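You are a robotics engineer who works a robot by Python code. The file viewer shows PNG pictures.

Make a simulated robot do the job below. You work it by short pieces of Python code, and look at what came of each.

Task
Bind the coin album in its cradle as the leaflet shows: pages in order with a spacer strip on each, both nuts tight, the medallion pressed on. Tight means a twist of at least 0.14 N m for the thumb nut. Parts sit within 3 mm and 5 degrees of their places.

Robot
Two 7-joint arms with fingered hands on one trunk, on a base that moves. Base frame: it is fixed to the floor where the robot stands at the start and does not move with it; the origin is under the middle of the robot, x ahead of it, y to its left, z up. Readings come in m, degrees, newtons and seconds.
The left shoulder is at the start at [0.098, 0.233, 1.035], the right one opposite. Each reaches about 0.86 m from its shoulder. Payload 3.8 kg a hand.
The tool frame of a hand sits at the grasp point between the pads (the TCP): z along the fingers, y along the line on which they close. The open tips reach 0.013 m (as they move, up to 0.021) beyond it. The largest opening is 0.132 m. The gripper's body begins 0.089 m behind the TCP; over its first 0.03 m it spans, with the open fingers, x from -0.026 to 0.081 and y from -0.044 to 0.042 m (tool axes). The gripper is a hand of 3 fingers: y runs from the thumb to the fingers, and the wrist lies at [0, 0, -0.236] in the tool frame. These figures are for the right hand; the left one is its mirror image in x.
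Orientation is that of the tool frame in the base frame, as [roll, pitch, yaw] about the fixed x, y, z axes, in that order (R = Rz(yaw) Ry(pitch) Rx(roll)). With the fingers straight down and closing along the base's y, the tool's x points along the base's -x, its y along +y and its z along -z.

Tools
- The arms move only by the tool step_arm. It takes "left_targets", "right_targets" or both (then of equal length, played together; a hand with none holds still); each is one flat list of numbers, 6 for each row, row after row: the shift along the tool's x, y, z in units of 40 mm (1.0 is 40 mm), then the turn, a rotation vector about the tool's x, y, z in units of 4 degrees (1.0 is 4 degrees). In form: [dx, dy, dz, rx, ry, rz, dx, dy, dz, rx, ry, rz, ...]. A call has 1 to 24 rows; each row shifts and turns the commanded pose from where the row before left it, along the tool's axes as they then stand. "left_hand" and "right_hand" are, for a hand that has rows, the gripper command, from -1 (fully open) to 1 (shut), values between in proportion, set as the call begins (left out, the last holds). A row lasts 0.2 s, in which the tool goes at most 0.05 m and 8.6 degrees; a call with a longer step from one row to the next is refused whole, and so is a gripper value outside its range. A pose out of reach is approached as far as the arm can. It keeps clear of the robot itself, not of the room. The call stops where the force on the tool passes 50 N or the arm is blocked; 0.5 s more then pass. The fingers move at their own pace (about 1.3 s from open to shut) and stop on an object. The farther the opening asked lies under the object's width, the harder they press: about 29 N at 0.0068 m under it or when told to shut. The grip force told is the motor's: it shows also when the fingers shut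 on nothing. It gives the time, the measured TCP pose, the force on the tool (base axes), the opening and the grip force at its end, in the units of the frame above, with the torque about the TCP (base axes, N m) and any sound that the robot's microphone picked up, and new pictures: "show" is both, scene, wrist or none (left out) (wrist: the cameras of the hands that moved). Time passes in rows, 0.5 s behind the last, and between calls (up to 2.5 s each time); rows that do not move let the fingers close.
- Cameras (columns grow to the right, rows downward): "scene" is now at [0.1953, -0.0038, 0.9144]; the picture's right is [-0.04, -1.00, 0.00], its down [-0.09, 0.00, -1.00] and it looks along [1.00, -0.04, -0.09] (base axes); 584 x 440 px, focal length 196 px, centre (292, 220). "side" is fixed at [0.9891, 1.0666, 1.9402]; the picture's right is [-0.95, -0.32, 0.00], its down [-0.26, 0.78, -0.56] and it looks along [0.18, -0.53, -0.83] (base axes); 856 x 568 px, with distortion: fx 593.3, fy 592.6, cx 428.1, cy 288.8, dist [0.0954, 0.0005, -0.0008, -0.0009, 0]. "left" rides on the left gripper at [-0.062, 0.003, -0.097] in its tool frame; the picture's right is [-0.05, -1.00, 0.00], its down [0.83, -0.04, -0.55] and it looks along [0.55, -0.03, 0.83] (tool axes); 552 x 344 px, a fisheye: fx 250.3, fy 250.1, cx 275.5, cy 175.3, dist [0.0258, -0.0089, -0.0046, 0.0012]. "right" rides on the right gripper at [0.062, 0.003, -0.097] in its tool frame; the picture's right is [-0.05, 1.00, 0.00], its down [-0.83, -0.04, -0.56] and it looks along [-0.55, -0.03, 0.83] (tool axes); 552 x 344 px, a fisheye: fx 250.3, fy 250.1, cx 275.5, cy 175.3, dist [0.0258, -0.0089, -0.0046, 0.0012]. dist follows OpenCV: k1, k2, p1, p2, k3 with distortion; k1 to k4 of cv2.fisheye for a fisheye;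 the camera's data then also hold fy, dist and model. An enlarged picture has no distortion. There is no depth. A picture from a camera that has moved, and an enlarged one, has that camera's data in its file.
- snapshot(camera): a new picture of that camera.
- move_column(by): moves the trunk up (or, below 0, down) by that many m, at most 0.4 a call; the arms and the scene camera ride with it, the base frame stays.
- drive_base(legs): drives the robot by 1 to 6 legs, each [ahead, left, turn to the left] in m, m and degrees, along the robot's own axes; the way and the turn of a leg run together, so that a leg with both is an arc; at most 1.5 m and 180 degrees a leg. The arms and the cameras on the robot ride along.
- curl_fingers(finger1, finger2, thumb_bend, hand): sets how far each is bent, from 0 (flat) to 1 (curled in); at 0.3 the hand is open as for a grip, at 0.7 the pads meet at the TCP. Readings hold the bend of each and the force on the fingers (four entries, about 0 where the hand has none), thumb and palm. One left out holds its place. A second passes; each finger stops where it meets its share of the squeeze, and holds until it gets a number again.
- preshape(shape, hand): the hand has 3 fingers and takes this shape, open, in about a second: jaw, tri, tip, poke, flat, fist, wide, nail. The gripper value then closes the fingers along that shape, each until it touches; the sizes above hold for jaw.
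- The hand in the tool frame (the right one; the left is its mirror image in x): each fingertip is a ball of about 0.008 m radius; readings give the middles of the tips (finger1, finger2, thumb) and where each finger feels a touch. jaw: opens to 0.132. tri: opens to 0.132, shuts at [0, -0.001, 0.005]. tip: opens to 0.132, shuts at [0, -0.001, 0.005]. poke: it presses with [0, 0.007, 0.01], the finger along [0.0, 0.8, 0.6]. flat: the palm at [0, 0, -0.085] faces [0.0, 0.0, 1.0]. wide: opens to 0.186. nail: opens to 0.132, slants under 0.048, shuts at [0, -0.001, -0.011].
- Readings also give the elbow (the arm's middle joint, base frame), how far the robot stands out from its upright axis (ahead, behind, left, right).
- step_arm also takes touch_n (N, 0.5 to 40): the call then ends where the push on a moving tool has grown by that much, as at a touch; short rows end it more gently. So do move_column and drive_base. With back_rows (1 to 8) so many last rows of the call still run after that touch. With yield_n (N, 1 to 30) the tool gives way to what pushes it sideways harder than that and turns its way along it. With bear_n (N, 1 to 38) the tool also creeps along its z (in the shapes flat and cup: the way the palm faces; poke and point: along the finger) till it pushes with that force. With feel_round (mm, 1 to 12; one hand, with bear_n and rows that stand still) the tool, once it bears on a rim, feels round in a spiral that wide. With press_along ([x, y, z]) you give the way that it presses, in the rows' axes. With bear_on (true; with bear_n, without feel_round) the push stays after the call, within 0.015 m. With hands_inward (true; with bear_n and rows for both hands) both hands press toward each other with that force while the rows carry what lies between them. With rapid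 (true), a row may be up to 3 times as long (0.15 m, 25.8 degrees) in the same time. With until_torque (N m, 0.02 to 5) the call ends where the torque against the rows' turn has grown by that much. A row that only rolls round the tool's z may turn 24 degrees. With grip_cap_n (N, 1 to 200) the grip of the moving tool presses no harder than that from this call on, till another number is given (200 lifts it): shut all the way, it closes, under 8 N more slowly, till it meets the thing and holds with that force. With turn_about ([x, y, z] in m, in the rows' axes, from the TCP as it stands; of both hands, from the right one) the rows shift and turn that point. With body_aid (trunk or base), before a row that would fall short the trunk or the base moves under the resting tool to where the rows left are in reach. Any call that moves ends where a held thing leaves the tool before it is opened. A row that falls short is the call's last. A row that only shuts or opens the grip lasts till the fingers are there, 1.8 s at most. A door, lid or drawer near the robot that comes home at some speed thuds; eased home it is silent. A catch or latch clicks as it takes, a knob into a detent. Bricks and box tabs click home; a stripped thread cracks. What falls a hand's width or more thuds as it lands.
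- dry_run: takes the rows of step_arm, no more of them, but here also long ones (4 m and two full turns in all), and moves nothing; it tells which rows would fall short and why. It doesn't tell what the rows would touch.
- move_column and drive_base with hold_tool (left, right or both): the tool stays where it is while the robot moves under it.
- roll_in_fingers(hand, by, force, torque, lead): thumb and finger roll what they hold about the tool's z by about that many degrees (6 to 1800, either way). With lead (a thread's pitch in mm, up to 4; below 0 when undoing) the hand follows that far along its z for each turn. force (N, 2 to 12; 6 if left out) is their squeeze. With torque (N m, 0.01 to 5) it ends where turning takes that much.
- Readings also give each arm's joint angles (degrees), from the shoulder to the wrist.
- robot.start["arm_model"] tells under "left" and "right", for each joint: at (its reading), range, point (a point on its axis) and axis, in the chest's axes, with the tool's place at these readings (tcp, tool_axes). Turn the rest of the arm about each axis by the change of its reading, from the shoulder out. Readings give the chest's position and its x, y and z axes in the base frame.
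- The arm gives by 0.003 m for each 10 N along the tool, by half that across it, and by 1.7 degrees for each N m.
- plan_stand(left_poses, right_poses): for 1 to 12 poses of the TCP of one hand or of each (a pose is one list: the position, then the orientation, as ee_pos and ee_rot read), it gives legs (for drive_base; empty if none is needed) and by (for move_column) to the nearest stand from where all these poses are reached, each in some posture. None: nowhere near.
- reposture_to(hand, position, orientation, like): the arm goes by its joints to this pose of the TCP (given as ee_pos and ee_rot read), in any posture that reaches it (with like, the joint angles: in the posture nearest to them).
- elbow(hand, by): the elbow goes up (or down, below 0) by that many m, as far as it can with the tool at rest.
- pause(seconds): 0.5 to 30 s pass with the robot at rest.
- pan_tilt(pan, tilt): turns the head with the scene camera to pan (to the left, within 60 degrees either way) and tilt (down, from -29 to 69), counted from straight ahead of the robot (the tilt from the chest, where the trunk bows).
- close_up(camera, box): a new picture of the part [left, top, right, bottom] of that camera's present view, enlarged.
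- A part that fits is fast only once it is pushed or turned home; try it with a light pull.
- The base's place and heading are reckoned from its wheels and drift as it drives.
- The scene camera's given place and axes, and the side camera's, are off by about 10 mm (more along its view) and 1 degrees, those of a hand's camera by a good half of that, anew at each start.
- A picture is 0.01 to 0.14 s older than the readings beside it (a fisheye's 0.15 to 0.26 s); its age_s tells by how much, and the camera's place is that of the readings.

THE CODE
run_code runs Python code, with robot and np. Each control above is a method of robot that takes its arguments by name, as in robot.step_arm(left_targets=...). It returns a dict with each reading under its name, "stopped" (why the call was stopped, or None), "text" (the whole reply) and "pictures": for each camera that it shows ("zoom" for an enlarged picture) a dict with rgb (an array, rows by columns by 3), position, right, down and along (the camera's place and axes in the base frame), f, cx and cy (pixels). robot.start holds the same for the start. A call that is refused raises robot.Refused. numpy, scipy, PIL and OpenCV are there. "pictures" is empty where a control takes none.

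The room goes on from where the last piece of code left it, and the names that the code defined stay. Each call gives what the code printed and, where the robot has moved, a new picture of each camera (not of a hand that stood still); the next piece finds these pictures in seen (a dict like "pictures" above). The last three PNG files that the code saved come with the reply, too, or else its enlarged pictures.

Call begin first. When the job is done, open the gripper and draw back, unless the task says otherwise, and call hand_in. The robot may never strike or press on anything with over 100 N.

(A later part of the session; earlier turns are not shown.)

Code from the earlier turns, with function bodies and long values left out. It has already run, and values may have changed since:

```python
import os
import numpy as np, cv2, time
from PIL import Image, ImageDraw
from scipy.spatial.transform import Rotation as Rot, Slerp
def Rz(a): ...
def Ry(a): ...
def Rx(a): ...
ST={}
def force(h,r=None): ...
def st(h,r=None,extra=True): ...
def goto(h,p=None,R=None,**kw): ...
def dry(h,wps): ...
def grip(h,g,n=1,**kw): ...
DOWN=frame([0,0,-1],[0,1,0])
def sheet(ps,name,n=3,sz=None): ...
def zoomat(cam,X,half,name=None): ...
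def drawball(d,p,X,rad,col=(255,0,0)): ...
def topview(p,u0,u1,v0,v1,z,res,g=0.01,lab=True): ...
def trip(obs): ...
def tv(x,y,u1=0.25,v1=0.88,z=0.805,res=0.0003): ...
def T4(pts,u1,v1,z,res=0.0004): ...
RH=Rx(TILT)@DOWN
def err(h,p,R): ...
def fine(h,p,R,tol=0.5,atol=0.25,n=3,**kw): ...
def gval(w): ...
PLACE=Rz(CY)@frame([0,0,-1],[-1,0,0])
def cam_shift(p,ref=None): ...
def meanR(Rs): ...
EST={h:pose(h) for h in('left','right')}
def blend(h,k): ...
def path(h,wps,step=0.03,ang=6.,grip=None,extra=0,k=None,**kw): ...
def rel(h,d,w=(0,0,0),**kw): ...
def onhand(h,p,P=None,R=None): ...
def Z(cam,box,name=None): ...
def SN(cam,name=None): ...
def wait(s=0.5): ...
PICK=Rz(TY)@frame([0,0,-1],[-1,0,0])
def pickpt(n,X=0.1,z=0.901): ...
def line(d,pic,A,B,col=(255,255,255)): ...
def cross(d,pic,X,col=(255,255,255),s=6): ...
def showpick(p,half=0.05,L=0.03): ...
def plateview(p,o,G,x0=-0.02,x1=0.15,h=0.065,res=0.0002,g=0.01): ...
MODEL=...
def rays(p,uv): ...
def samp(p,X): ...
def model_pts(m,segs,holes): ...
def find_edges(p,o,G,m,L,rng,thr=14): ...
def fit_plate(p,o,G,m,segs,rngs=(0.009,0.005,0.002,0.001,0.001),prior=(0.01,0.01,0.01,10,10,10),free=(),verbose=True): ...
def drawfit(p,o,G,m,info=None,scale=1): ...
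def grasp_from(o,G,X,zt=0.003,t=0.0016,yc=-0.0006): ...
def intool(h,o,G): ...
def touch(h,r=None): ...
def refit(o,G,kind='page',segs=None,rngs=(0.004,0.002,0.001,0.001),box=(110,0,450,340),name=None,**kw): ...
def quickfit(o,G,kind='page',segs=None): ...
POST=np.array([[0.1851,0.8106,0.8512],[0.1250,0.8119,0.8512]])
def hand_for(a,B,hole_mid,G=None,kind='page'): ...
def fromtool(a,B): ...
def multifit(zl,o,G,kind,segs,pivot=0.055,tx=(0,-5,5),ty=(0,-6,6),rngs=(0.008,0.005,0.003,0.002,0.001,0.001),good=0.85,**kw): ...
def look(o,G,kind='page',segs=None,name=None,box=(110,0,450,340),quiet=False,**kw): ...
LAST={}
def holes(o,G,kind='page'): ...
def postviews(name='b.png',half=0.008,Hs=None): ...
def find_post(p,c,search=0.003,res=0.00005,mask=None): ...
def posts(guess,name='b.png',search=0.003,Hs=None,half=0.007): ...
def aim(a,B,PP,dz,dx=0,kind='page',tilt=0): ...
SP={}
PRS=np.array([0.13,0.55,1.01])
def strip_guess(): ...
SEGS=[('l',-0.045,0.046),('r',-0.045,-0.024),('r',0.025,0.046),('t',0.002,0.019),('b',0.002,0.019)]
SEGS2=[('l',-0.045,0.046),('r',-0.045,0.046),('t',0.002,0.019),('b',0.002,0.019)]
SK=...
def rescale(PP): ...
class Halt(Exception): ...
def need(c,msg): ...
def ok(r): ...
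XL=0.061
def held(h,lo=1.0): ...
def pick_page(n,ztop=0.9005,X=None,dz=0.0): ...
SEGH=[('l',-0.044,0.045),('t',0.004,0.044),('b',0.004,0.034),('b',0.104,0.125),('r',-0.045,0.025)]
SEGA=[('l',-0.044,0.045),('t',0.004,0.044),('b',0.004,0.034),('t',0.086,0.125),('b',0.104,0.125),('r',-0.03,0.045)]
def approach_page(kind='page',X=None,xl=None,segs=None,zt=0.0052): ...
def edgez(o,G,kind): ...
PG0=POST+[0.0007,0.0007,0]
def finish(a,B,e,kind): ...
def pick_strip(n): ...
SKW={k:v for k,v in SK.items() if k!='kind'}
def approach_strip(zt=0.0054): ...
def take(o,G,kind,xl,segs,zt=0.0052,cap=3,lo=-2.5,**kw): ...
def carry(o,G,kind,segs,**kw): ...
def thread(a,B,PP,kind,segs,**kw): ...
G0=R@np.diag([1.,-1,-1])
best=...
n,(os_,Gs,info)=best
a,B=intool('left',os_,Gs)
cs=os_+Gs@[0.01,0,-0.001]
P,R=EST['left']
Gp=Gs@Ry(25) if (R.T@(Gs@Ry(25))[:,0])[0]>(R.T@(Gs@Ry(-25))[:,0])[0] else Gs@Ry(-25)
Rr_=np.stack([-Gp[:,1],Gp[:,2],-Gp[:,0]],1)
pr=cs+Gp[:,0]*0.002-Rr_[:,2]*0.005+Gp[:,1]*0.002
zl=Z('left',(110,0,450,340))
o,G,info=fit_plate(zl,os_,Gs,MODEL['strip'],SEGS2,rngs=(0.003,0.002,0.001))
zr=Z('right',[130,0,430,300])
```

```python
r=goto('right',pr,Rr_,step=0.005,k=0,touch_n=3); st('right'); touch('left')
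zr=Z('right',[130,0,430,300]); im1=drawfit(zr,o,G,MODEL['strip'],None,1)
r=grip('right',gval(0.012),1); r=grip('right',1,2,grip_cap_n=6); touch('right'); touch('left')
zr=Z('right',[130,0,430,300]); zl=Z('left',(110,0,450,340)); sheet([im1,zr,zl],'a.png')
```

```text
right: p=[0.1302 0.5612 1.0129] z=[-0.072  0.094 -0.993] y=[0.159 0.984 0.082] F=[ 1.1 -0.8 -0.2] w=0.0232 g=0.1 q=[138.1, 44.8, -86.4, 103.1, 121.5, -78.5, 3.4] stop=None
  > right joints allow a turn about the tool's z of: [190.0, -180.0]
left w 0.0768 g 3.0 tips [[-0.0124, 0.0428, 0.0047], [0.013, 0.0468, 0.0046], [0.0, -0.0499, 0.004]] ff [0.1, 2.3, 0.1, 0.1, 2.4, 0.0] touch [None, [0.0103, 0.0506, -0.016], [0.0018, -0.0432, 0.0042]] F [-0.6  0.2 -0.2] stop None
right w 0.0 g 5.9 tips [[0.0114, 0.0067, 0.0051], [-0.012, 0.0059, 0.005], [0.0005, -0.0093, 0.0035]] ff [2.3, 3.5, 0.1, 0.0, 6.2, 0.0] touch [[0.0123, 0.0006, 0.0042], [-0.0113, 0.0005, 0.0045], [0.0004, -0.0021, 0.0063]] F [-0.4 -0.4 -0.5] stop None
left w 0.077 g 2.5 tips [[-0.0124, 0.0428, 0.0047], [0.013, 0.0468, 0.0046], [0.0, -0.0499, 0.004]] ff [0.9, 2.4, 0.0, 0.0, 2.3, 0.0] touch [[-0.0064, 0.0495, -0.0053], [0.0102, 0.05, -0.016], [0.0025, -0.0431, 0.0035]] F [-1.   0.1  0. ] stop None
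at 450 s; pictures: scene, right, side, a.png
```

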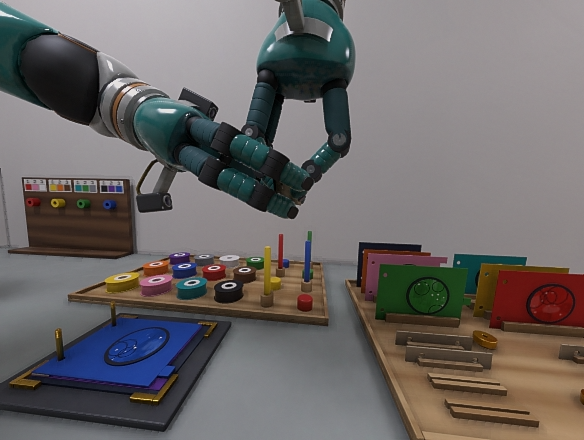

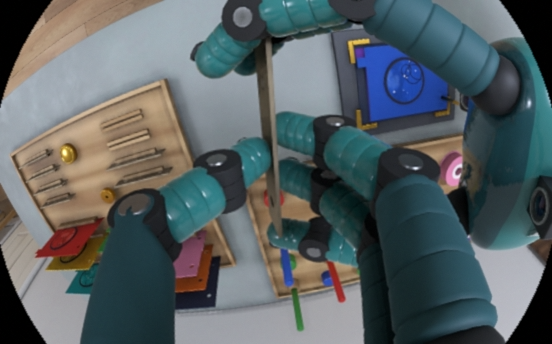

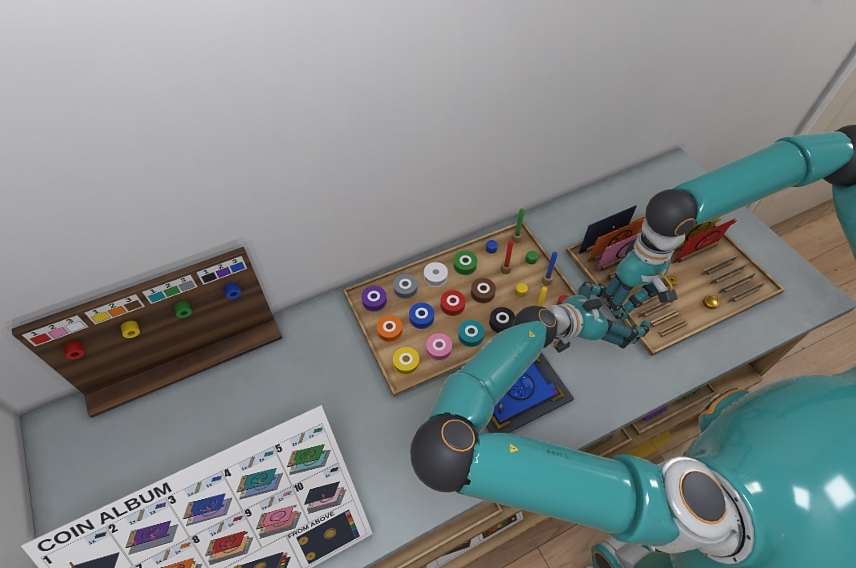

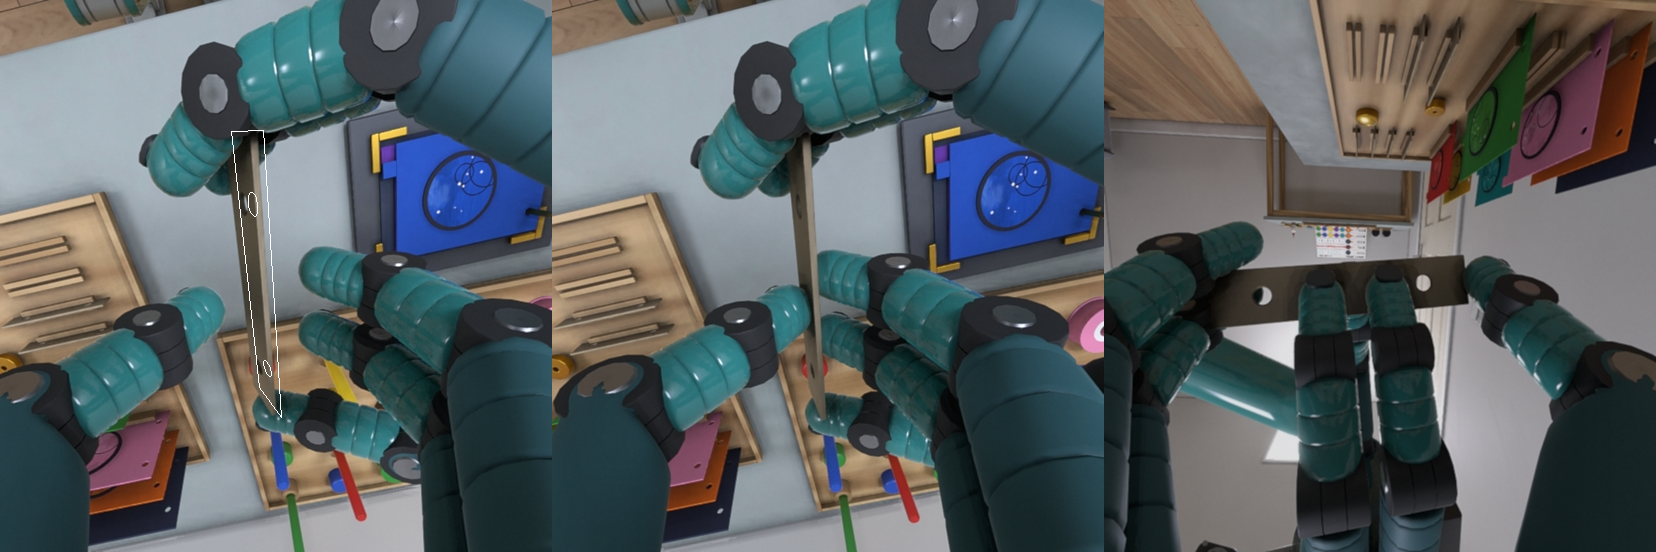

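```python
r=grip('left',gval(0.12),2); touch('right'); touch('left')
r=rel('left',-0.05*EST['left'][1][:,2],step=0.01,touch_n=3); st('left')
r=goto('right',PRS,RH,step=0.005,ang=3,grip=1,grip_cap_n=8); touch('right'); r=wait(0.5)
o,G=strip_guess(); o=o+G[:,0]*0.003
zl=Z('left',[160,10,400,250]); plateview(zl,o,G,-0.02,0.04,0.06,0.00015).save('b.png')
os_,Gs=look(o,G,'strip',SEGS,name='a.png',**{**SKW,'good':0.75,'rngs':(0.005,0.004,0.003,0.002,0.001,0.001)})
```

```text
right w 0.0 g 6.1 tips [[0.0114, 0.0067, 0.0051], [-0.012, 0.0059, 0.005], [0.0005, -0.0093, 0.0035]] ff [2.8, 3.0, 0.1, 0.1, 5.8, 0.0] touch [[0.0123, -0.0007, 0.0035], [-0.0108, 0.0008, 0.0045], [0.0003, -0.0017, 0.0052]] F [-1.1  0.7 -0.3] stop None
left w 0.1195 g 0.0 tips [[-0.0124, 0.0676, 0.0048], [0.0122, 0.0685, 0.0049], [0.0004, -0.0698, 0.0034]] ff [0.1, 0.0, 0.1, 0.1, 0.0, 0.1] touch None F [ 0.  -0.1 -0.5] stop None
left: p=[0.1315 0.604  1.0247] z=[-0.01  -0.9   -0.437] y=[-1.     0.006  0.01 ] F=[-0.6 -0.3  0. ] w=0.1195 g=0.0 q=[122.7, 94.1, -100.9, 128.3, -14.2, 33.1, 12.0] stop=None
  > left joints allow a turn about the tool's z of: [230.0, -190.0]
right w 0.0 g 8.3 tips [[0.0122, 0.0061, 0.0051], [-0.012, 0.0059, 0.005], [-0.0008, -0.0082, 0.004]] ff [3.8, 3.7, 0.0, 0.1, 7.5, 0.1] touch [[0.0127, 0.0007, 0.0044], [-0.0124, -0.0002, 0.005], [0.0008, -0.0024, 0.0046]] F [-0.3  1.3 -0.2] stop None
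  fit 103/134 [20, 22, 9, 8, 24, 20] o [-6.8  2.7 55.3] edge z f/t [56.8 55.5] rot [ 0.8  0.9 -0.8]
at 457 s; pictures: scene, right, left, side, b.png, a.png
```

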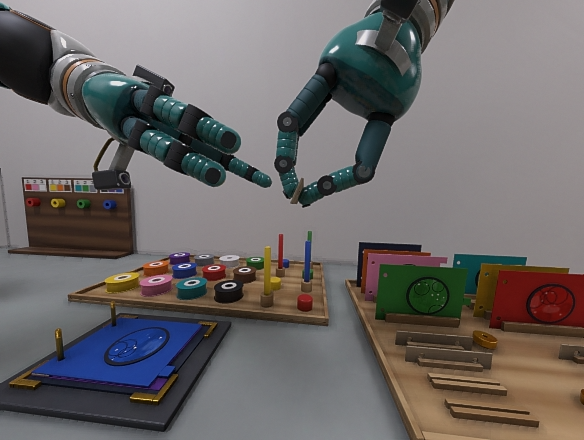

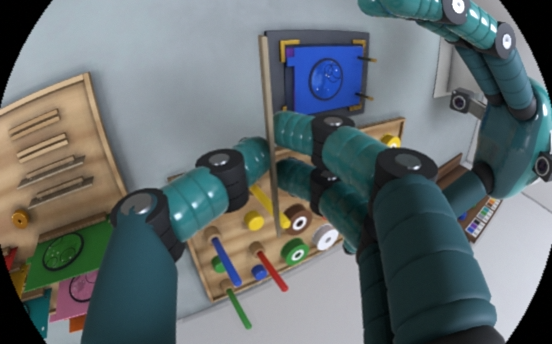

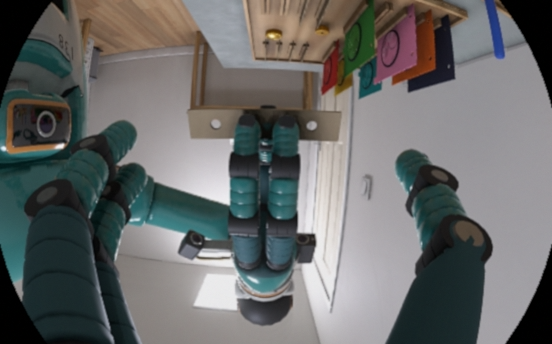

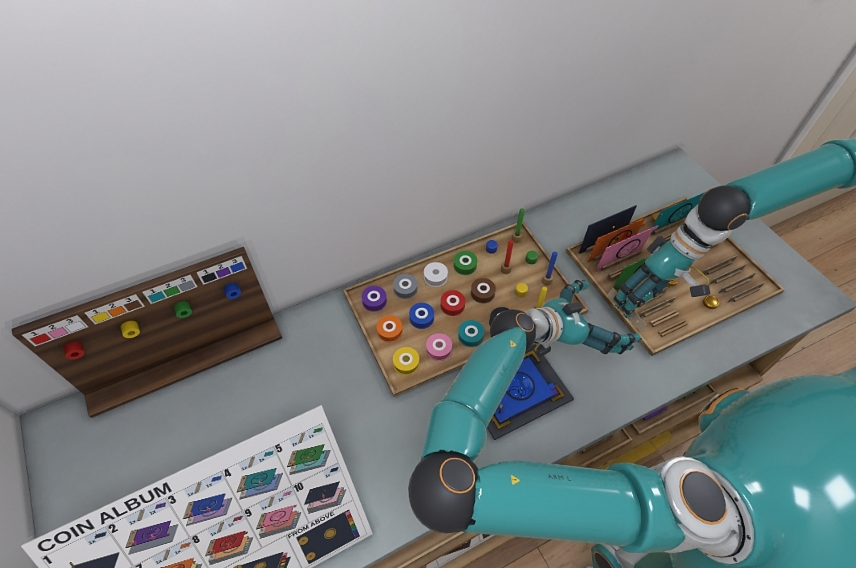

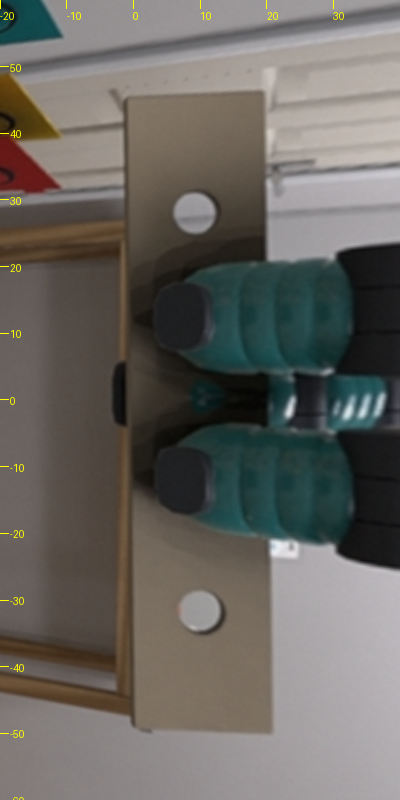

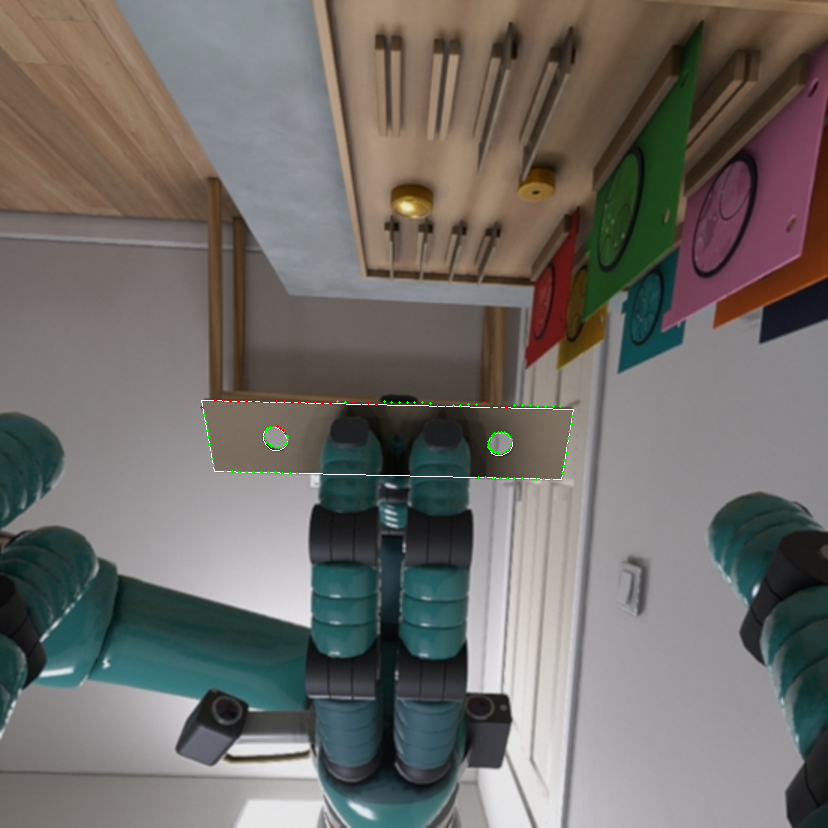

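```python
def roty(o,G):
    a,B=intool('left',o,G); return np.degrees(Rot.from_matrix(B@np.diag([1.,-1,-1])).as_rotvec())[1]
def take(o,G,kind,xl,segs,zt=0.0052,cap=3,lo=-2.5,rcap=None,tries=3,yc=-0.0003,**kw):
    m=MODEL[kind]; kw=dict(kw); kw.setdefault('good',0.8); tolx=0.0005 if kind=='strip' else 0.0012
    for attempt in range(tries):
        if rcap: grip('right',1,2,grip_cap_n=rcap)
        for i in range(8):
            wait(0.5); o,G=look(o,G,kind,segs,name='a.png',**kw); need(LAST['n']>0.65,'fit')
            pl,Rl=grasp_from(o,G,xl,zt,m['t'],yc); e=EST['left'][1].T@(EST['left'][0]-pl); ez=edgez(o,G,kind)
            if abs(e[0])<tolx and abs(e[1])<0.0011 and np.abs(ez-zt*1000).max()<0.7 and abs(roty(o,G))<2.5: break
            ok(goto('left',EST['left'][0]+(0.6 if np.linalg.norm(e)<0.003 else 0.9)*(pl-EST['left'][0]),Rl,k=0))
        need(np.abs(ez-zt*1000).max()<1.3 and abs(e[0])<tolx+0.0005,'not aligned')
        grip('left',gval(m['H']+0.0038),1); r=grip('left',1,1,grip_cap_n=cap); touch('left')
        if kind=='strip': r=wait(1); touch('left')
        o,G=look(o,G,kind,segs,name='a.png',**kw); ez=edgez(o,G,kind); ff=r['left_finger forces']
        good=ff[4]>0.8 and ff[0]+ff[1]>0.8 and ez.max()<7 and ez.min()>lo
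        if good:
            grip('right',gval(0.007),1); wait(1.5); touch('left'); o,G=look(o,G,kind,segs,name='a.png',**kw); ez=edgez(o,G,kind)
            good=held('left',1.2) and ez.max()<7.3 and ez.min()>lo-0.5 and abs(roty(o,G))<6
        if good: break
        print('  take back'); grip('right',1,2,grip_cap_n=8 if kind=='strip' else 14); need(held('right',3),'take-back failed'); grip('left',gval(m['H']+0.010),2)
        o,G=fromtool(np.array([-xl,0,zt-0.001]),np.diag([1.,-1,-1]))
    need(good,'left grip doubtful')
    grip('right',gval(0.016),1); o,G=look(o,G,kind,segs,name='a.png',**kw)
    ok(rel('right',-0.03*EST['right'][1][:,2],step=0.008)); ok(rel('right',[0,-0.09,0.0]))
    o,G=look(o,G,kind,segs,name='a.png',**kw); touch('left')
    return o,G
pl,Rl=grasp_from(os_,Gs,0.010,0.0054,0.002,-0.0003); ok(goto('left',pl-0.015*Rl[:,2],Rl,step=0.012,k=0)); wait(0.5)
os_,Gs=look(os_,Gs,'strip',SEGS,name='a.png',good=0.8,**SKW)
pl,Rl=grasp_from(os_,Gs,0.010,0.0054,0.002,-0.0003); ok(goto('left',pl,Rl,step=0.006,k=0)); grip('left',gval(0.104),1)
os_,Gs=take(os_,Gs,'strip',0.010,SEGS,zt=0.0056,lo=3.2,rcap=3,**SKW)
```

```text
fit 123/134 [40, 22, 9, 9, 21, 22] o [-10.9  -0.8  20.2] edge z f/t [20.6 21.2] rot [-0.4  1.2 -0.1]
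  fit 117/134 [46, 22, 9, 7, 18, 15] o [-9.7  0.3  4.3] edge z f/t [4.2 6.2] rot [-1.2  0.7 -0.5]
  fit 117/134 [46, 22, 9, 9, 18, 13] o [-9.7 -0.3  5.1] edge z f/t [6.  6.1] rot [-0.1 -0.1 -0.6]
left w 0.0915 g 3.0 tips [[-0.0122, 0.054, 0.0048], [0.0119, 0.0543, 0.0053], [-0.0002, -0.0545, 0.0041]] ff [1.4, 1.9, 0.2, 0.1, 2.4, 0.0] touch [[-0.0066, 0.0494, 0.005], [0.0111, 0.0491, 0.0041], [0.0004, -0.0484, 0.0047]] F [ 0.2  0.2 -0.1] stop None
left w 0.0922 g 3.3 tips [[-0.0122, 0.054, 0.0048], [0.0123, 0.0559, 0.0055], [-0.0002, -0.0545, 0.0041]] ff [1.3, 2.0, 0.0, 0.0, 2.4, 0.1] touch [[-0.0069, 0.0495, 0.005], [0.0105, 0.0481, 0.0052], [0.0004, -0.0481, 0.0053]] F [-0.7 -0.6 -0.5] stop None
  fit 109/134 [46, 22, 6, 6, 15, 14] o [-9.2 -0.5  5.5] edge z f/t [6.  6.7] rot [-0.4  0.9 -1.4]
left w 0.0917 g 3.0 tips [[-0.0116, 0.053, 0.0059], [0.0117, 0.054, 0.0055], [-0.0002, -0.0545, 0.0041]] ff [1.1, 1.6, 0.0, 0.0, 2.7, 0.1] touch [[-0.0065, 0.0484, 0.0048], [0.0118, 0.0482, 0.0053], [-0.0003, -0.0482, 0.0057]] F [0.3 0.  0.4] stop None
  fit 112/134 [46, 22, 6, 6, 17, 15] o [-9.1 -1.   5.8] edge z f/t [5.9 6.9] rot [-0.5  2.7 -1.4]
  fit 114/134 [46, 22, 6, 7, 18, 15] o [-9.1 -1.   5.9] edge z f/t [6.  6.9] rot [-0.5  2.8 -1.5]
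  fit 117/134 [46, 22, 6, 7, 21, 15] o [-9.1 -1.   5.8] edge z f/t [5.8 6.9] rot [-0.6  2.7 -1.4]
left w 0.0917 g 3.0 tips [[-0.0116, 0.053, 0.0059], [0.0117, 0.054, 0.0055], [-0.0002, -0.0545, 0.0041]] ff [1.0, 1.5, 0.0, 0.1, 2.7, 0.0] touch [[-0.0066, 0.0478, 0.0059], [0.0111, 0.0483, 0.0056], [0.0001, -0.0487, 0.0056]] F [ 0.1  0.2 -1. ] stop None
at 471 s; pictures: scene, right, left, side, a.png
```

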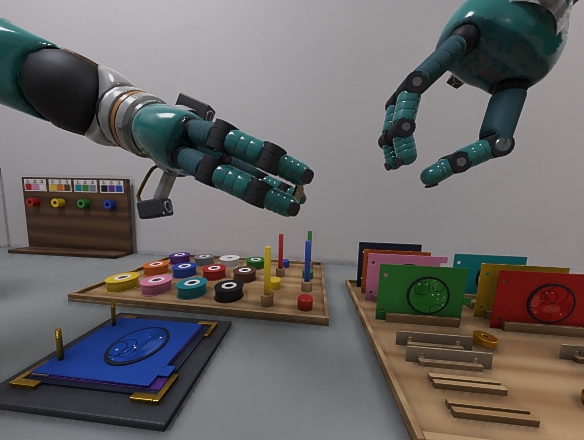

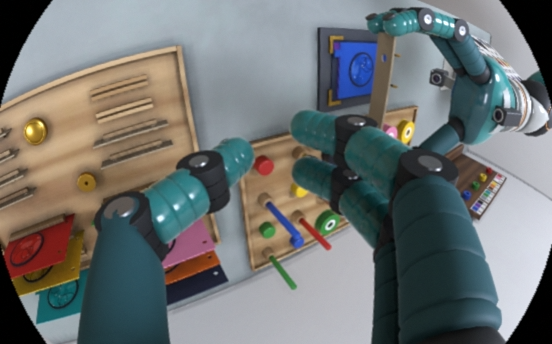

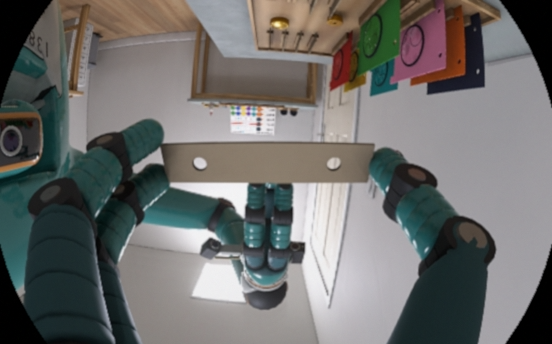

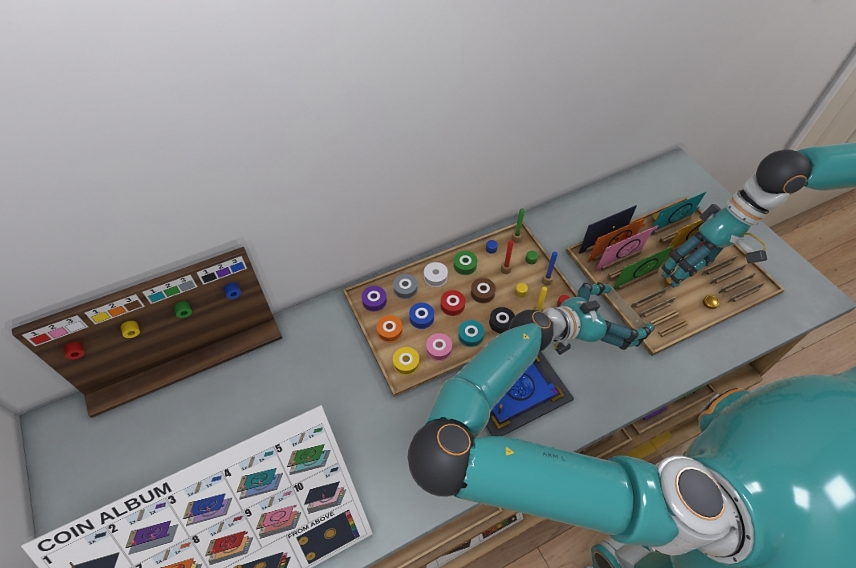

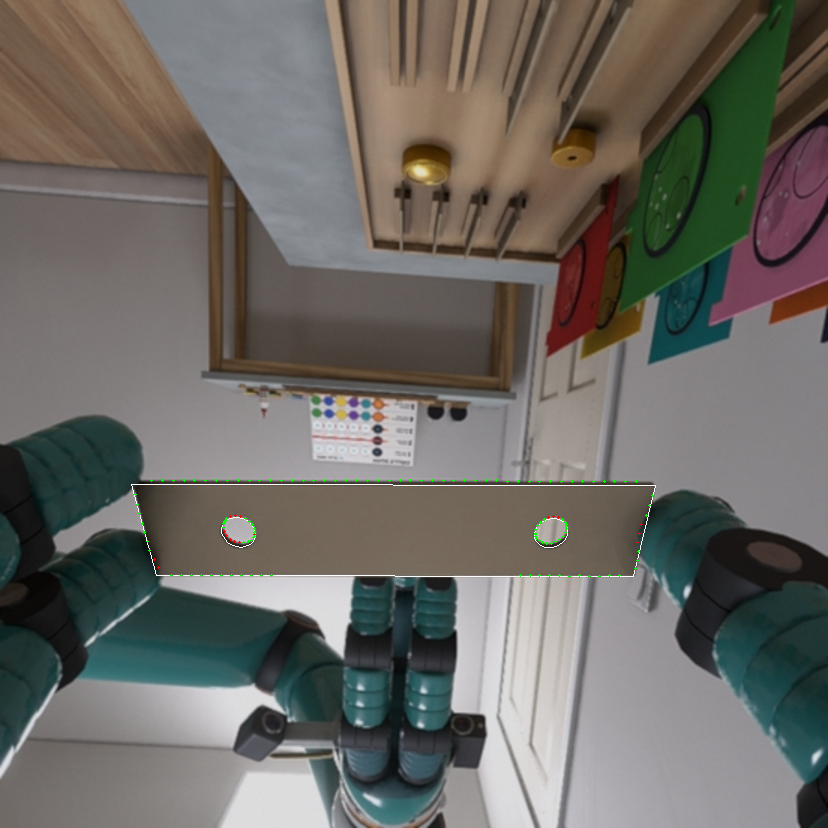

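```python
a,B,PP=carry(os_,Gs,'strip',SEGS2,**SKW)
a,B,e=thread(a,B,PP,'strip',SEGS2,**SKW); finish(a,B,e,'strip')
```

```text
left w 0.0916 g 2.8 tips [[-0.0116, 0.053, 0.0059], [0.0117, 0.054, 0.0055], [-0.0002, -0.0545, 0.0041]] ff [1.0, 1.6, 0.0, 0.1, 2.4, 0.0] touch [[-0.0068, 0.0483, 0.0046], [0.0116, 0.0479, 0.0048], [-0.0002, -0.0477, 0.0047]] F [-0.3  1.1  0.1] stop None
  fit 132/158 [45, 45, 3, 6, 15, 18] o [-8.9 -0.9  6.2] edge z f/t [5.8 7.4] rot [-0.9  3.9 -1.6]
  fit 145/158 [45, 46, 6, 7, 21, 20] o [-8.9 -0.9  6.1] edge z f/t [5.9 7.1] rot [-0.7  4.  -1.7]
  posts [-0.05 -0.25 -0.05 -0.35] spacing 60.11
  fit 142/158 [44, 46, 8, 7, 20, 17] o [-8.9 -0.9  6.2] edge z f/t [5.9 7.1] rot [-0.6  4.3 -1.8]
  posts [-1.45 -0.32 -1.49 -0.62] spacing 60.15
  holes - posts [1.39 0.05 3.79 1.39 0.21 3.74]
  fit 133/158 [44, 46, 5, 7, 14, 17] o [-8.9 -0.8  6.2] edge z f/t [6.  7.2] rot [-0.6  4.3 -1.8]
  posts [-0.9   0.17 -1.04 -0.29] spacing 60.25
  holes - posts [ 0.17 -0.59  3.51  0.18 -0.34  3.5 ]
left w 0.0916 g 2.7 tips [[-0.0116, 0.053, 0.0059], [0.0117, 0.054, 0.0055], [-0.0002, -0.0545, 0.0041]] ff [0.9, 1.5, 0.0, 0.1, 2.3, 0.0] touch [[-0.0076, 0.0485, 0.0049], [0.0111, 0.0482, 0.0046], [-0.0002, -0.0479, 0.0045]] F [0.4 0.3 0.7] stop None
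  fit 121/158 [45, 46, 8, 7, 9, 6] o [-8.8 -0.9  6.4] edge z f/t [6.  7.5] rot [-0.8  4.4 -1.7]
  posts [-0.66 -0.06 -1.15 -0.44] spacing 60.60
  posts - holes [0.19 0.62 5.18 0.19 0.37 5.02]
  down -0.02263409005894168
left w 0.0916 g 3.2 tips [[-0.0116, 0.053, 0.0059], [0.0117, 0.054, 0.0055], [-0.0002, -0.0545, 0.0041]] ff [1.0, 1.6, 0.0, 0.0, 2.4, 0.1] touch [[-0.0063, 0.0483, 0.0049], [0.0115, 0.0481, 0.0052], [0.0005, -0.0475, 0.0052]] F [-0.   0.1  0.1] stop None
at 492 s; pictures: scene, left, side, a.png, b.png, c.png
```

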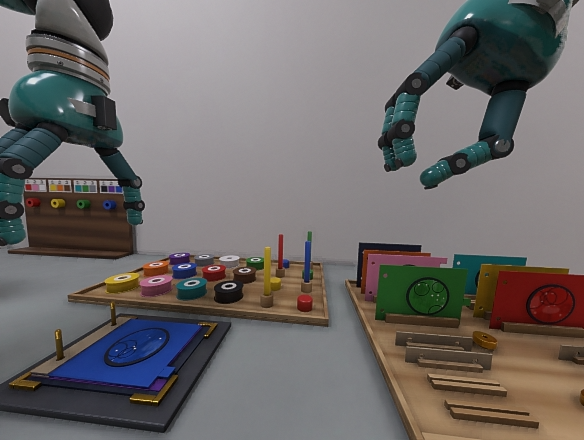

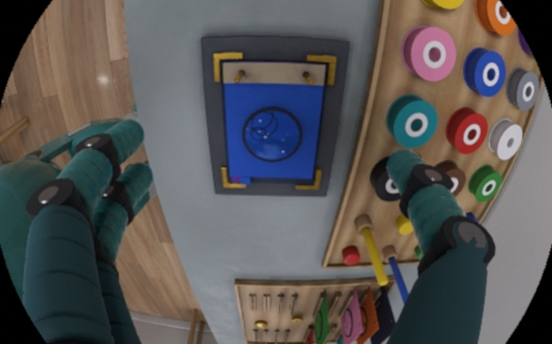

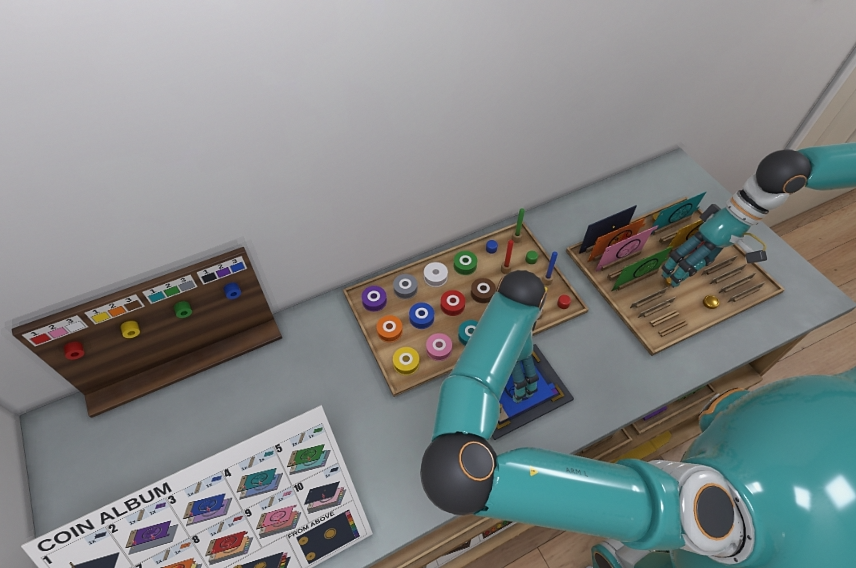

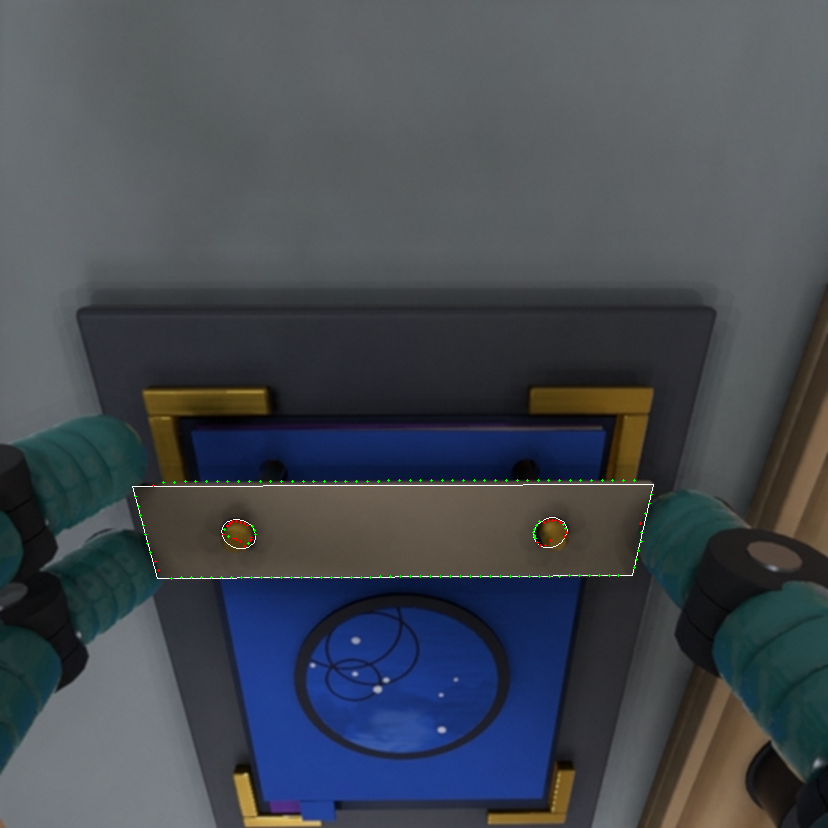

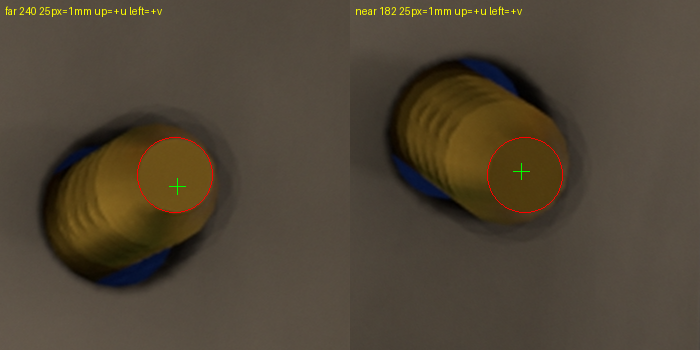

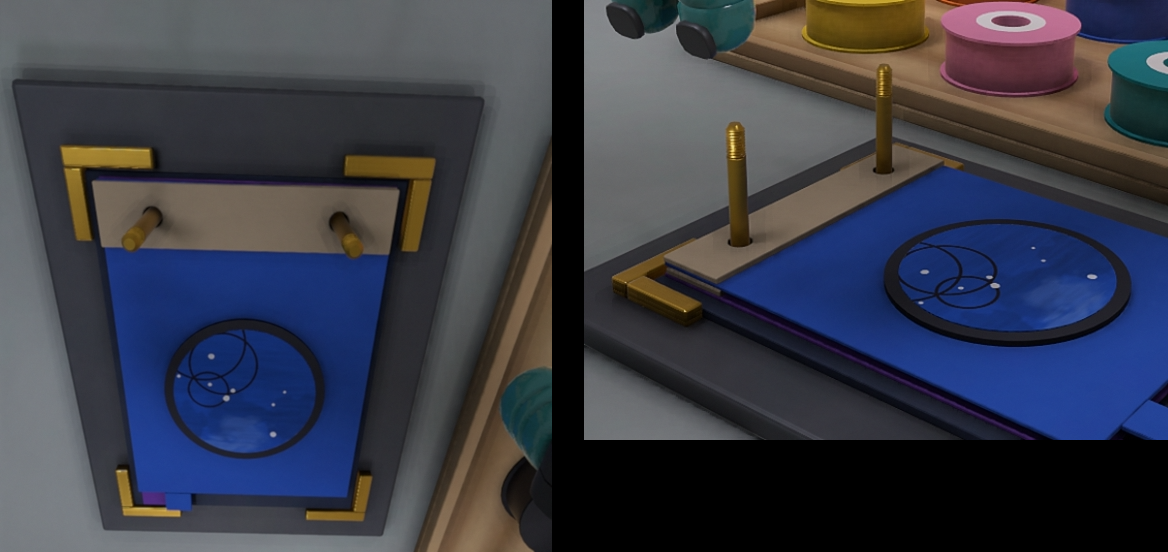

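```python
PG0=POST+[0.0001,0.0002,0]
_touch=touch
def touch(h,r=None):
    r=r or ST['r']; t=r.get(h+'_touch'); t=None if t is None else [None if x is None else [round(v*1000,1) for v in x] for x in t]
    ff=r[h+'_finger forces']; print(' ',h,'w',r[h+'_width'],'ff',ff[0],ff[1],ff[4],'touch',t,'F',np.round(force(h,r),1),r['stopped'] or '')
def tidy():
    ims=[Image.open(n).convert('RGB') for n in('b.png','c.png')]; W=max(i.width for i in ims)
    out=Image.new('RGB',(W,sum(i.height for i in ims))); y=0
    for i in ims: out.paste(i,(0,y)); y+=i.height
    for n in('a.png','b.png','c.png'): os.remove(n)
    out.resize((int(out.width*0.8),int(out.height*0.8)),Image.LANCZOS).save('d.png')
CUR={}
def do_page(n):
    pick_page(n); CUR['oG']=approach_page()
    CUR['oG']=take(*CUR['oG'],'page',XL,SEGH,zt=0.0054,lo=0)
    CUR['aBP']=carry(*CUR['oG'],'page',SEGA)
    CUR['aBe']=thread(*CUR['aBP'],'page',SEGA); finish(*CUR['aBe'],'page'); tidy()
def do_strip(n):
    pick_strip(n); CUR['oG']=approach_strip()
    CUR['oG']=take(*CUR['oG'],'strip',0.0107,SEGS,zt=0.0055,lo=3.2,rcap=3,**SKW)
    CUR['aBP']=carry(*CUR['oG'],'strip',SEGS2,**SKW)
    CUR['aBe']=thread(*CUR['aBP'],'strip',SEGS2,**SKW); finish(*CUR['aBe'],'strip'); tidy()
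do_page('teal')
```

```text
right w 0.0076 ff 0.1 0.0 0.1 touch None F [-1.1  1.1  0.3] 
  right w 0.0 ff 5.8 6.3 11.7 touch [[11.0, 0.1, 4.2], [-12.3, 0.8, 4.1], [0.2, 0.0, 2.8]] F [-0.5 -0.1 -0.5] 
  right w 0.0 ff 5.9 5.7 11.7 touch [[10.6, 1.5, 4.7], [-11.5, 0.8, 6.1], [-0.1, -1.1, 4.3]] F [0.4 0.3 0.6] 
  fit 224/226 [45, 33, 37, 61, 24, 24] o [-58.4  -1.7  64.4] edge z f/t [66.2 64.3] rot [ 1.2 -0.  -0.8]
  fit 149/174 [45, 22, 19, 25, 16, 22] o [-61.3   0.3  25.5] edge z f/t [25.6 26.4] rot [-0.5  0.3 -0.3]
  fit 150/174 [45, 25, 20, 26, 17, 17] o [-60.9  -1.7   7.4] edge z f/t [8.  8.4] rot [-0.2  0.   0.2]
  fit 151/174 [45, 21, 20, 26, 19, 20] o [-61.7  -0.3   1.6] edge z f/t [2.2 2.7] rot [-0.3 -0.   0.2]
  fit 140/174 [43, 19, 20, 26, 17, 15] o [-60.9  -1.    2.9] edge z f/t [4.2 4. ] rot [ 0.1 -0.4  0. ]
  fit 144/174 [44, 21, 20, 26, 18, 15] o [-61.   -0.8   3.8] edge z f/t [5.3 4.9] rot [ 0.2 -0.4  0.1]
  left w 0.0918 ff 1.7 1.7 2.6 touch [[-10.6, 47.1, 4.2], [11.0, 46.8, 4.9], [-0.6, -49.0, 3.9]] F [ 0.2 -0.9 -0.4] 
  fit 149/174 [44, 22, 20, 26, 19, 18] o [-61.3  -1.9   3.1] edge z f/t [4.5 4.6] rot [-0.  -0.6  0.4]
  left w 0.0925 ff 1.3 1.6 2.7 touch [[-12.0, 46.6, 5.5], [12.5, 47.2, 5.3], [0.3, -49.4, 3.3]] F [-0.8  0.3  0.3] 
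  fit 146/174 [44, 20, 20, 26, 20, 16] o [-61.3  -2.2   4.1] edge z f/t [4.5 4.5] rot [0.  0.3 0.4]
  fit 151/174 [44, 24, 20, 26, 20, 17] o [-61.3  -2.2   4.1] edge z f/t [4.5 4.6] rot [-0.   0.3  0.4]
  fit 144/174 [44, 19, 20, 26, 19, 16] o [-61.3  -2.2   4.1] edge z f/t [4.5 4.6] rot [-0.1  0.4  0.4]
  left w 0.0925 ff 1.2 1.6 2.7 touch [[-12.3, 47.1, 5.1], [12.5, 47.4, 5.0], [0.6, -49.4, 4.3]] F [ 0.1  0.1 -0.9] 
  left w 0.0924 ff 1.4 1.5 2.8 touch [[-11.9, 47.0, 5.4], [11.7, 46.7, 4.8], [0.3, -48.1, 3.6]] F [0.1 1.1 0.3] 
  fit 171/197 [44, 26, 40, 26, 20, 15] o [-61.3  -2.2   3.6] edge z f/t [5.  4.6] rot [ 0.3 -0.4  0.4]
  fit 179/197 [44, 30, 40, 26, 20, 19] o [-61.3  -2.2   3.6] edge z f/t [5.  4.6] rot [ 0.3 -0.4  0.4]
  fit 170/197 [43, 29, 40, 26, 22, 10] o [-61.3  -2.2   3.6] edge z f/t [5.  4.6] rot [ 0.2 -0.4  0.4]
  posts [-0.45  0.75 -0.    0.65] spacing 59.66
  holes - posts [ 0.35 -0.51  4.12  0.35 -0.43  4.17]
  left w 0.0924 ff 1.3 1.4 2.8 touch [[-11.8, 46.5, 5.8], [12.0, 47.1, 4.0], [-0.1, -48.8, 3.9]] F [ 0.2 -0.4 -0.6] 
  fit 163/197 [38, 29, 40, 26, 18, 12] o [-61.1  -2.2   2.9] edge z f/t [4.7 4.5] rot [ 0.2 -0.8  0.4]
  posts [ 0.4  -0.68 -1.19 -0.68] spacing 61.70
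  posts - holes [-0.14 -0.82  5.84 -0.14 -0.85  5.73]
  down -0.023289556213742624
  left w 0.0922 ff 1.1 1.6 2.6 touch [[-10.9, 47.2, 2.7], [12.2, 47.1, 5.3], [0.2, -49.4, 3.6]] F [-0.1  0.6  0.1]
at 554 s; pictures: scene, right, side, d.png
```

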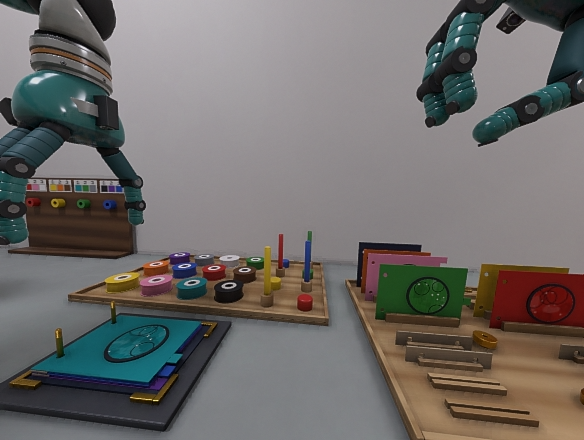

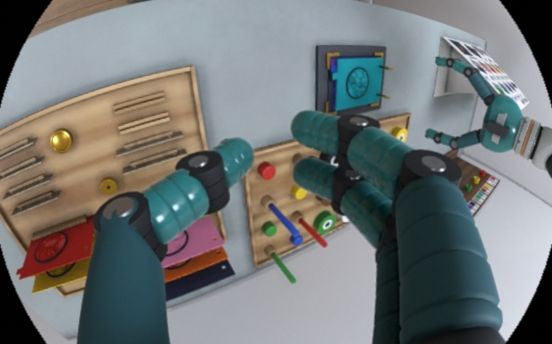

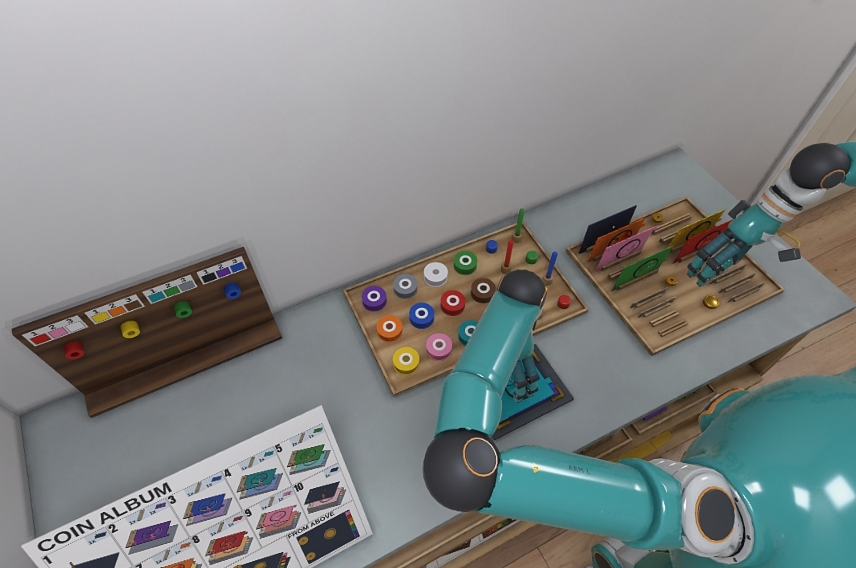

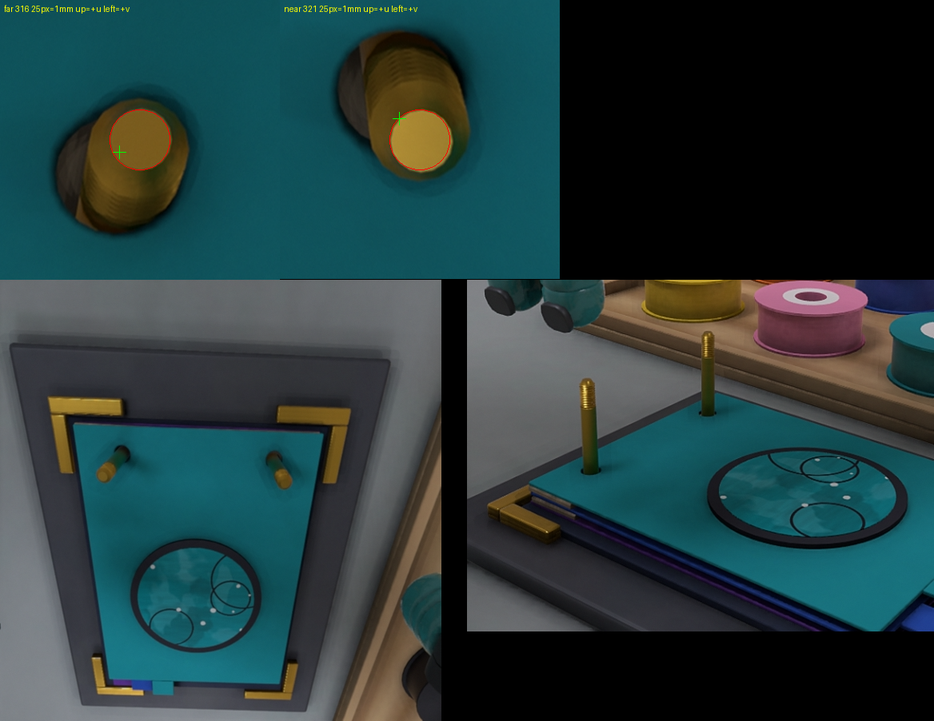

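```python
do_strip('L3')
```

```text
right w 0.0087 ff 0.0 0.0 0.1 touch None F [ 0.4 -0.2 -0.4] 
  right w 0.0 ff 5.4 4.0 8.5 touch [[10.2, 1.9, 5.7], [-12.4, 2.3, 4.9], [-0.6, -1.3, 3.3]] F [-0.8  0.1 -0.5] 
  right w 0.0 ff 4.5 4.6 9.0 touch [[11.3, 1.6, 5.1], [-12.6, 1.8, 3.7], [-0.2, -0.8, 3.4]] F [-0.   0.1 -0.8] 
  fit 89/134 [32, 21, 3, 5, 20, 8] o [-9.3  0.7 44.3] edge z f/t [47.  43.6] rot [ 2.   0.  -0.6]
  fit 112/134 [24, 22, 9, 9, 24, 24] o [-10.7  -2.2  22. ] edge z f/t [20.7 24. ] rot [-2.   3.7  1. ]
  fit 119/134 [46, 22, 9, 9, 18, 15] o [-9.1  0.6  4.1] edge z f/t [4.7 5.4] rot [-0.4 -0.  -0.1]
  fit 113/134 [41, 22, 9, 9, 17, 15] o [-9.6  0.6  4.2] edge z f/t [5.2 5.9] rot [-0.4 -1.8 -0.2]
  fit 115/134 [43, 22, 9, 9, 17, 15] o [-10.3   0.3   3.7] edge z f/t [5.2 4.3] rot [ 0.5  0.  -0.2]
  fit 117/134 [42, 22, 9, 9, 19, 16] o [-11.5  -0.6   4.3] edge z f/t [5.3 5.2] rot [0.  0.1 0. ]
  fit 119/134 [43, 22, 9, 9, 20, 16] o [-10.4  -0.6   3.7] edge z f/t [4.8 4.7] rot [0.1 0.1 0. ]
  fit 118/134 [43, 22, 9, 9, 20, 15] o [-10.   -0.8   4.6] edge z f/t [5.7 5.5] rot [ 0.1  0.  -0. ]
  fit 116/134 [43, 22, 9, 9, 18, 15] o [-11.4  -0.5   4.3] edge z f/t [5.4 5.2] rot [ 0.1  0.  -0. ]
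  fit 117/134 [43, 22, 9, 9, 19, 15] o [-10.9  -0.3   4.7] edge z f/t [5.7 5.6] rot [0.1 0.3 0.5]
  left w 0.0919 ff 1.9 1.6 2.1 touch [[-10.2, 48.0, 4.5], [10.2, 47.7, 5.2], [-0.3, -47.6, 4.5]] F [-1.2  0.1 -0.2] 
  left w 0.0925 ff 1.9 1.9 2.1 touch [[-10.2, 48.4, 4.4], [9.8, 48.7, 5.4], [-0.1, -48.8, 3.7]] F [-1.1  0.1  1.2] 
  fit 110/134 [42, 22, 5, 9, 17, 15] o [-10.8  -1.4   4.5] edge z f/t [5.4 5.9] rot [-0.3 -0.9  0.2]
  left w 0.0922 ff 1.3 1.6 2.9 touch [[-9.9, 46.4, 5.0], [10.7, 47.2, 5.5], [0.0, -49.5, 3.6]] F [-0.5 -0.4 -0.1] 
  fit 113/134 [46, 22, 5, 9, 16, 15] o [-10.8  -2.    4.4] edge z f/t [5.5 6.3] rot [-0.5 -2.4  0.1]
  fit 110/134 [45, 22, 5, 9, 15, 14] o [-10.8  -2.    4.4] edge z f/t [5.5 6.3] rot [-0.4 -2.4  0.1]
  fit 113/134 [46, 22, 3, 9, 18, 15] o [-10.8  -2.    4.4] edge z f/t [5.5 6.2] rot [-0.4 -2.4  0.1]
  left w 0.0922 ff 1.3 1.5 2.8 touch [[-9.5, 47.1, 4.2], [10.2, 46.5, 5.3], [0.4, -48.3, 3.9]] F [-0.7  0.3 -0.4] 
  left w 0.092 ff 1.3 1.5 2.8 touch [[-10.2, 46.6, 5.5], [10.0, 46.8, 5.3], [0.0, -49.2, 4.1]] F [ 0.1  0.3 -0.2] 
  fit 137/158 [43, 45, 4, 9, 16, 20] o [-10.8  -1.9   4.6] edge z f/t [5.7 6. ] rot [-0.2 -1.3 -0. ]
  fit 144/158 [46, 46, 5, 9, 20, 18] o [-10.8  -1.9   4.8] edge z f/t [5.6 6.3] rot [-0.4 -0.9  0.1]
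  posts [ 0.6  -0.4   0.7  -0.55] spacing 60.01
  fit 140/158 [45, 46, 6, 8, 18, 17] o [-10.8  -1.9   4.7] edge z f/t [5.6 6.2] rot [-0.4 -1.   0.1]
  posts [ 0.09 -2.04  0.06  0.76] spacing 60.28
  holes - posts [ 0.63  1.45  3.66  0.5  -1.53  3.59]
  fit 138/158 [45, 46, 3, 8, 19, 17] o [-10.8  -1.9   4.7] edge z f/t [5.6 6.2] rot [-0.4 -1.   0.1]
  posts [ 2.23 -1.68 -0.34  1.39] spacing 62.83
Traceback (most recent call last):
  File "code72", line 1, in <module>
    do_strip('L3')
    ~~~~~~~~^^^^^^
  File "code71", line 22, in do_strip
    CUR['aBP']=carry(*CUR['oG'],'strip',SEGS2,**SKW)
               ~~~~~^^^^^^^^^^^^^^^^^^^^^^^^^^^^^^^^
  File "code64", line 54, in carry
    P2=posts(PP,search=0.002 if kind=='strip' else 0.0025,Hs=H); need(abs(np.linalg.norm(P2[0]-P2[1])-0.06)<0.0015,'posts')
                                                                 ~~~~^^^^^^^^^^^^^^^^^^^^^^^^^^^^^^^^^^^^^^^^^^^^^^^^^^^^^^
  File "code60", line 4, in need
    if not c: raise Halt(msg)
              ^^^^^^^^^^^^^^^
Halt: posts
at 604 s; pictures: scene, right, left, side, a.png, b.png
```

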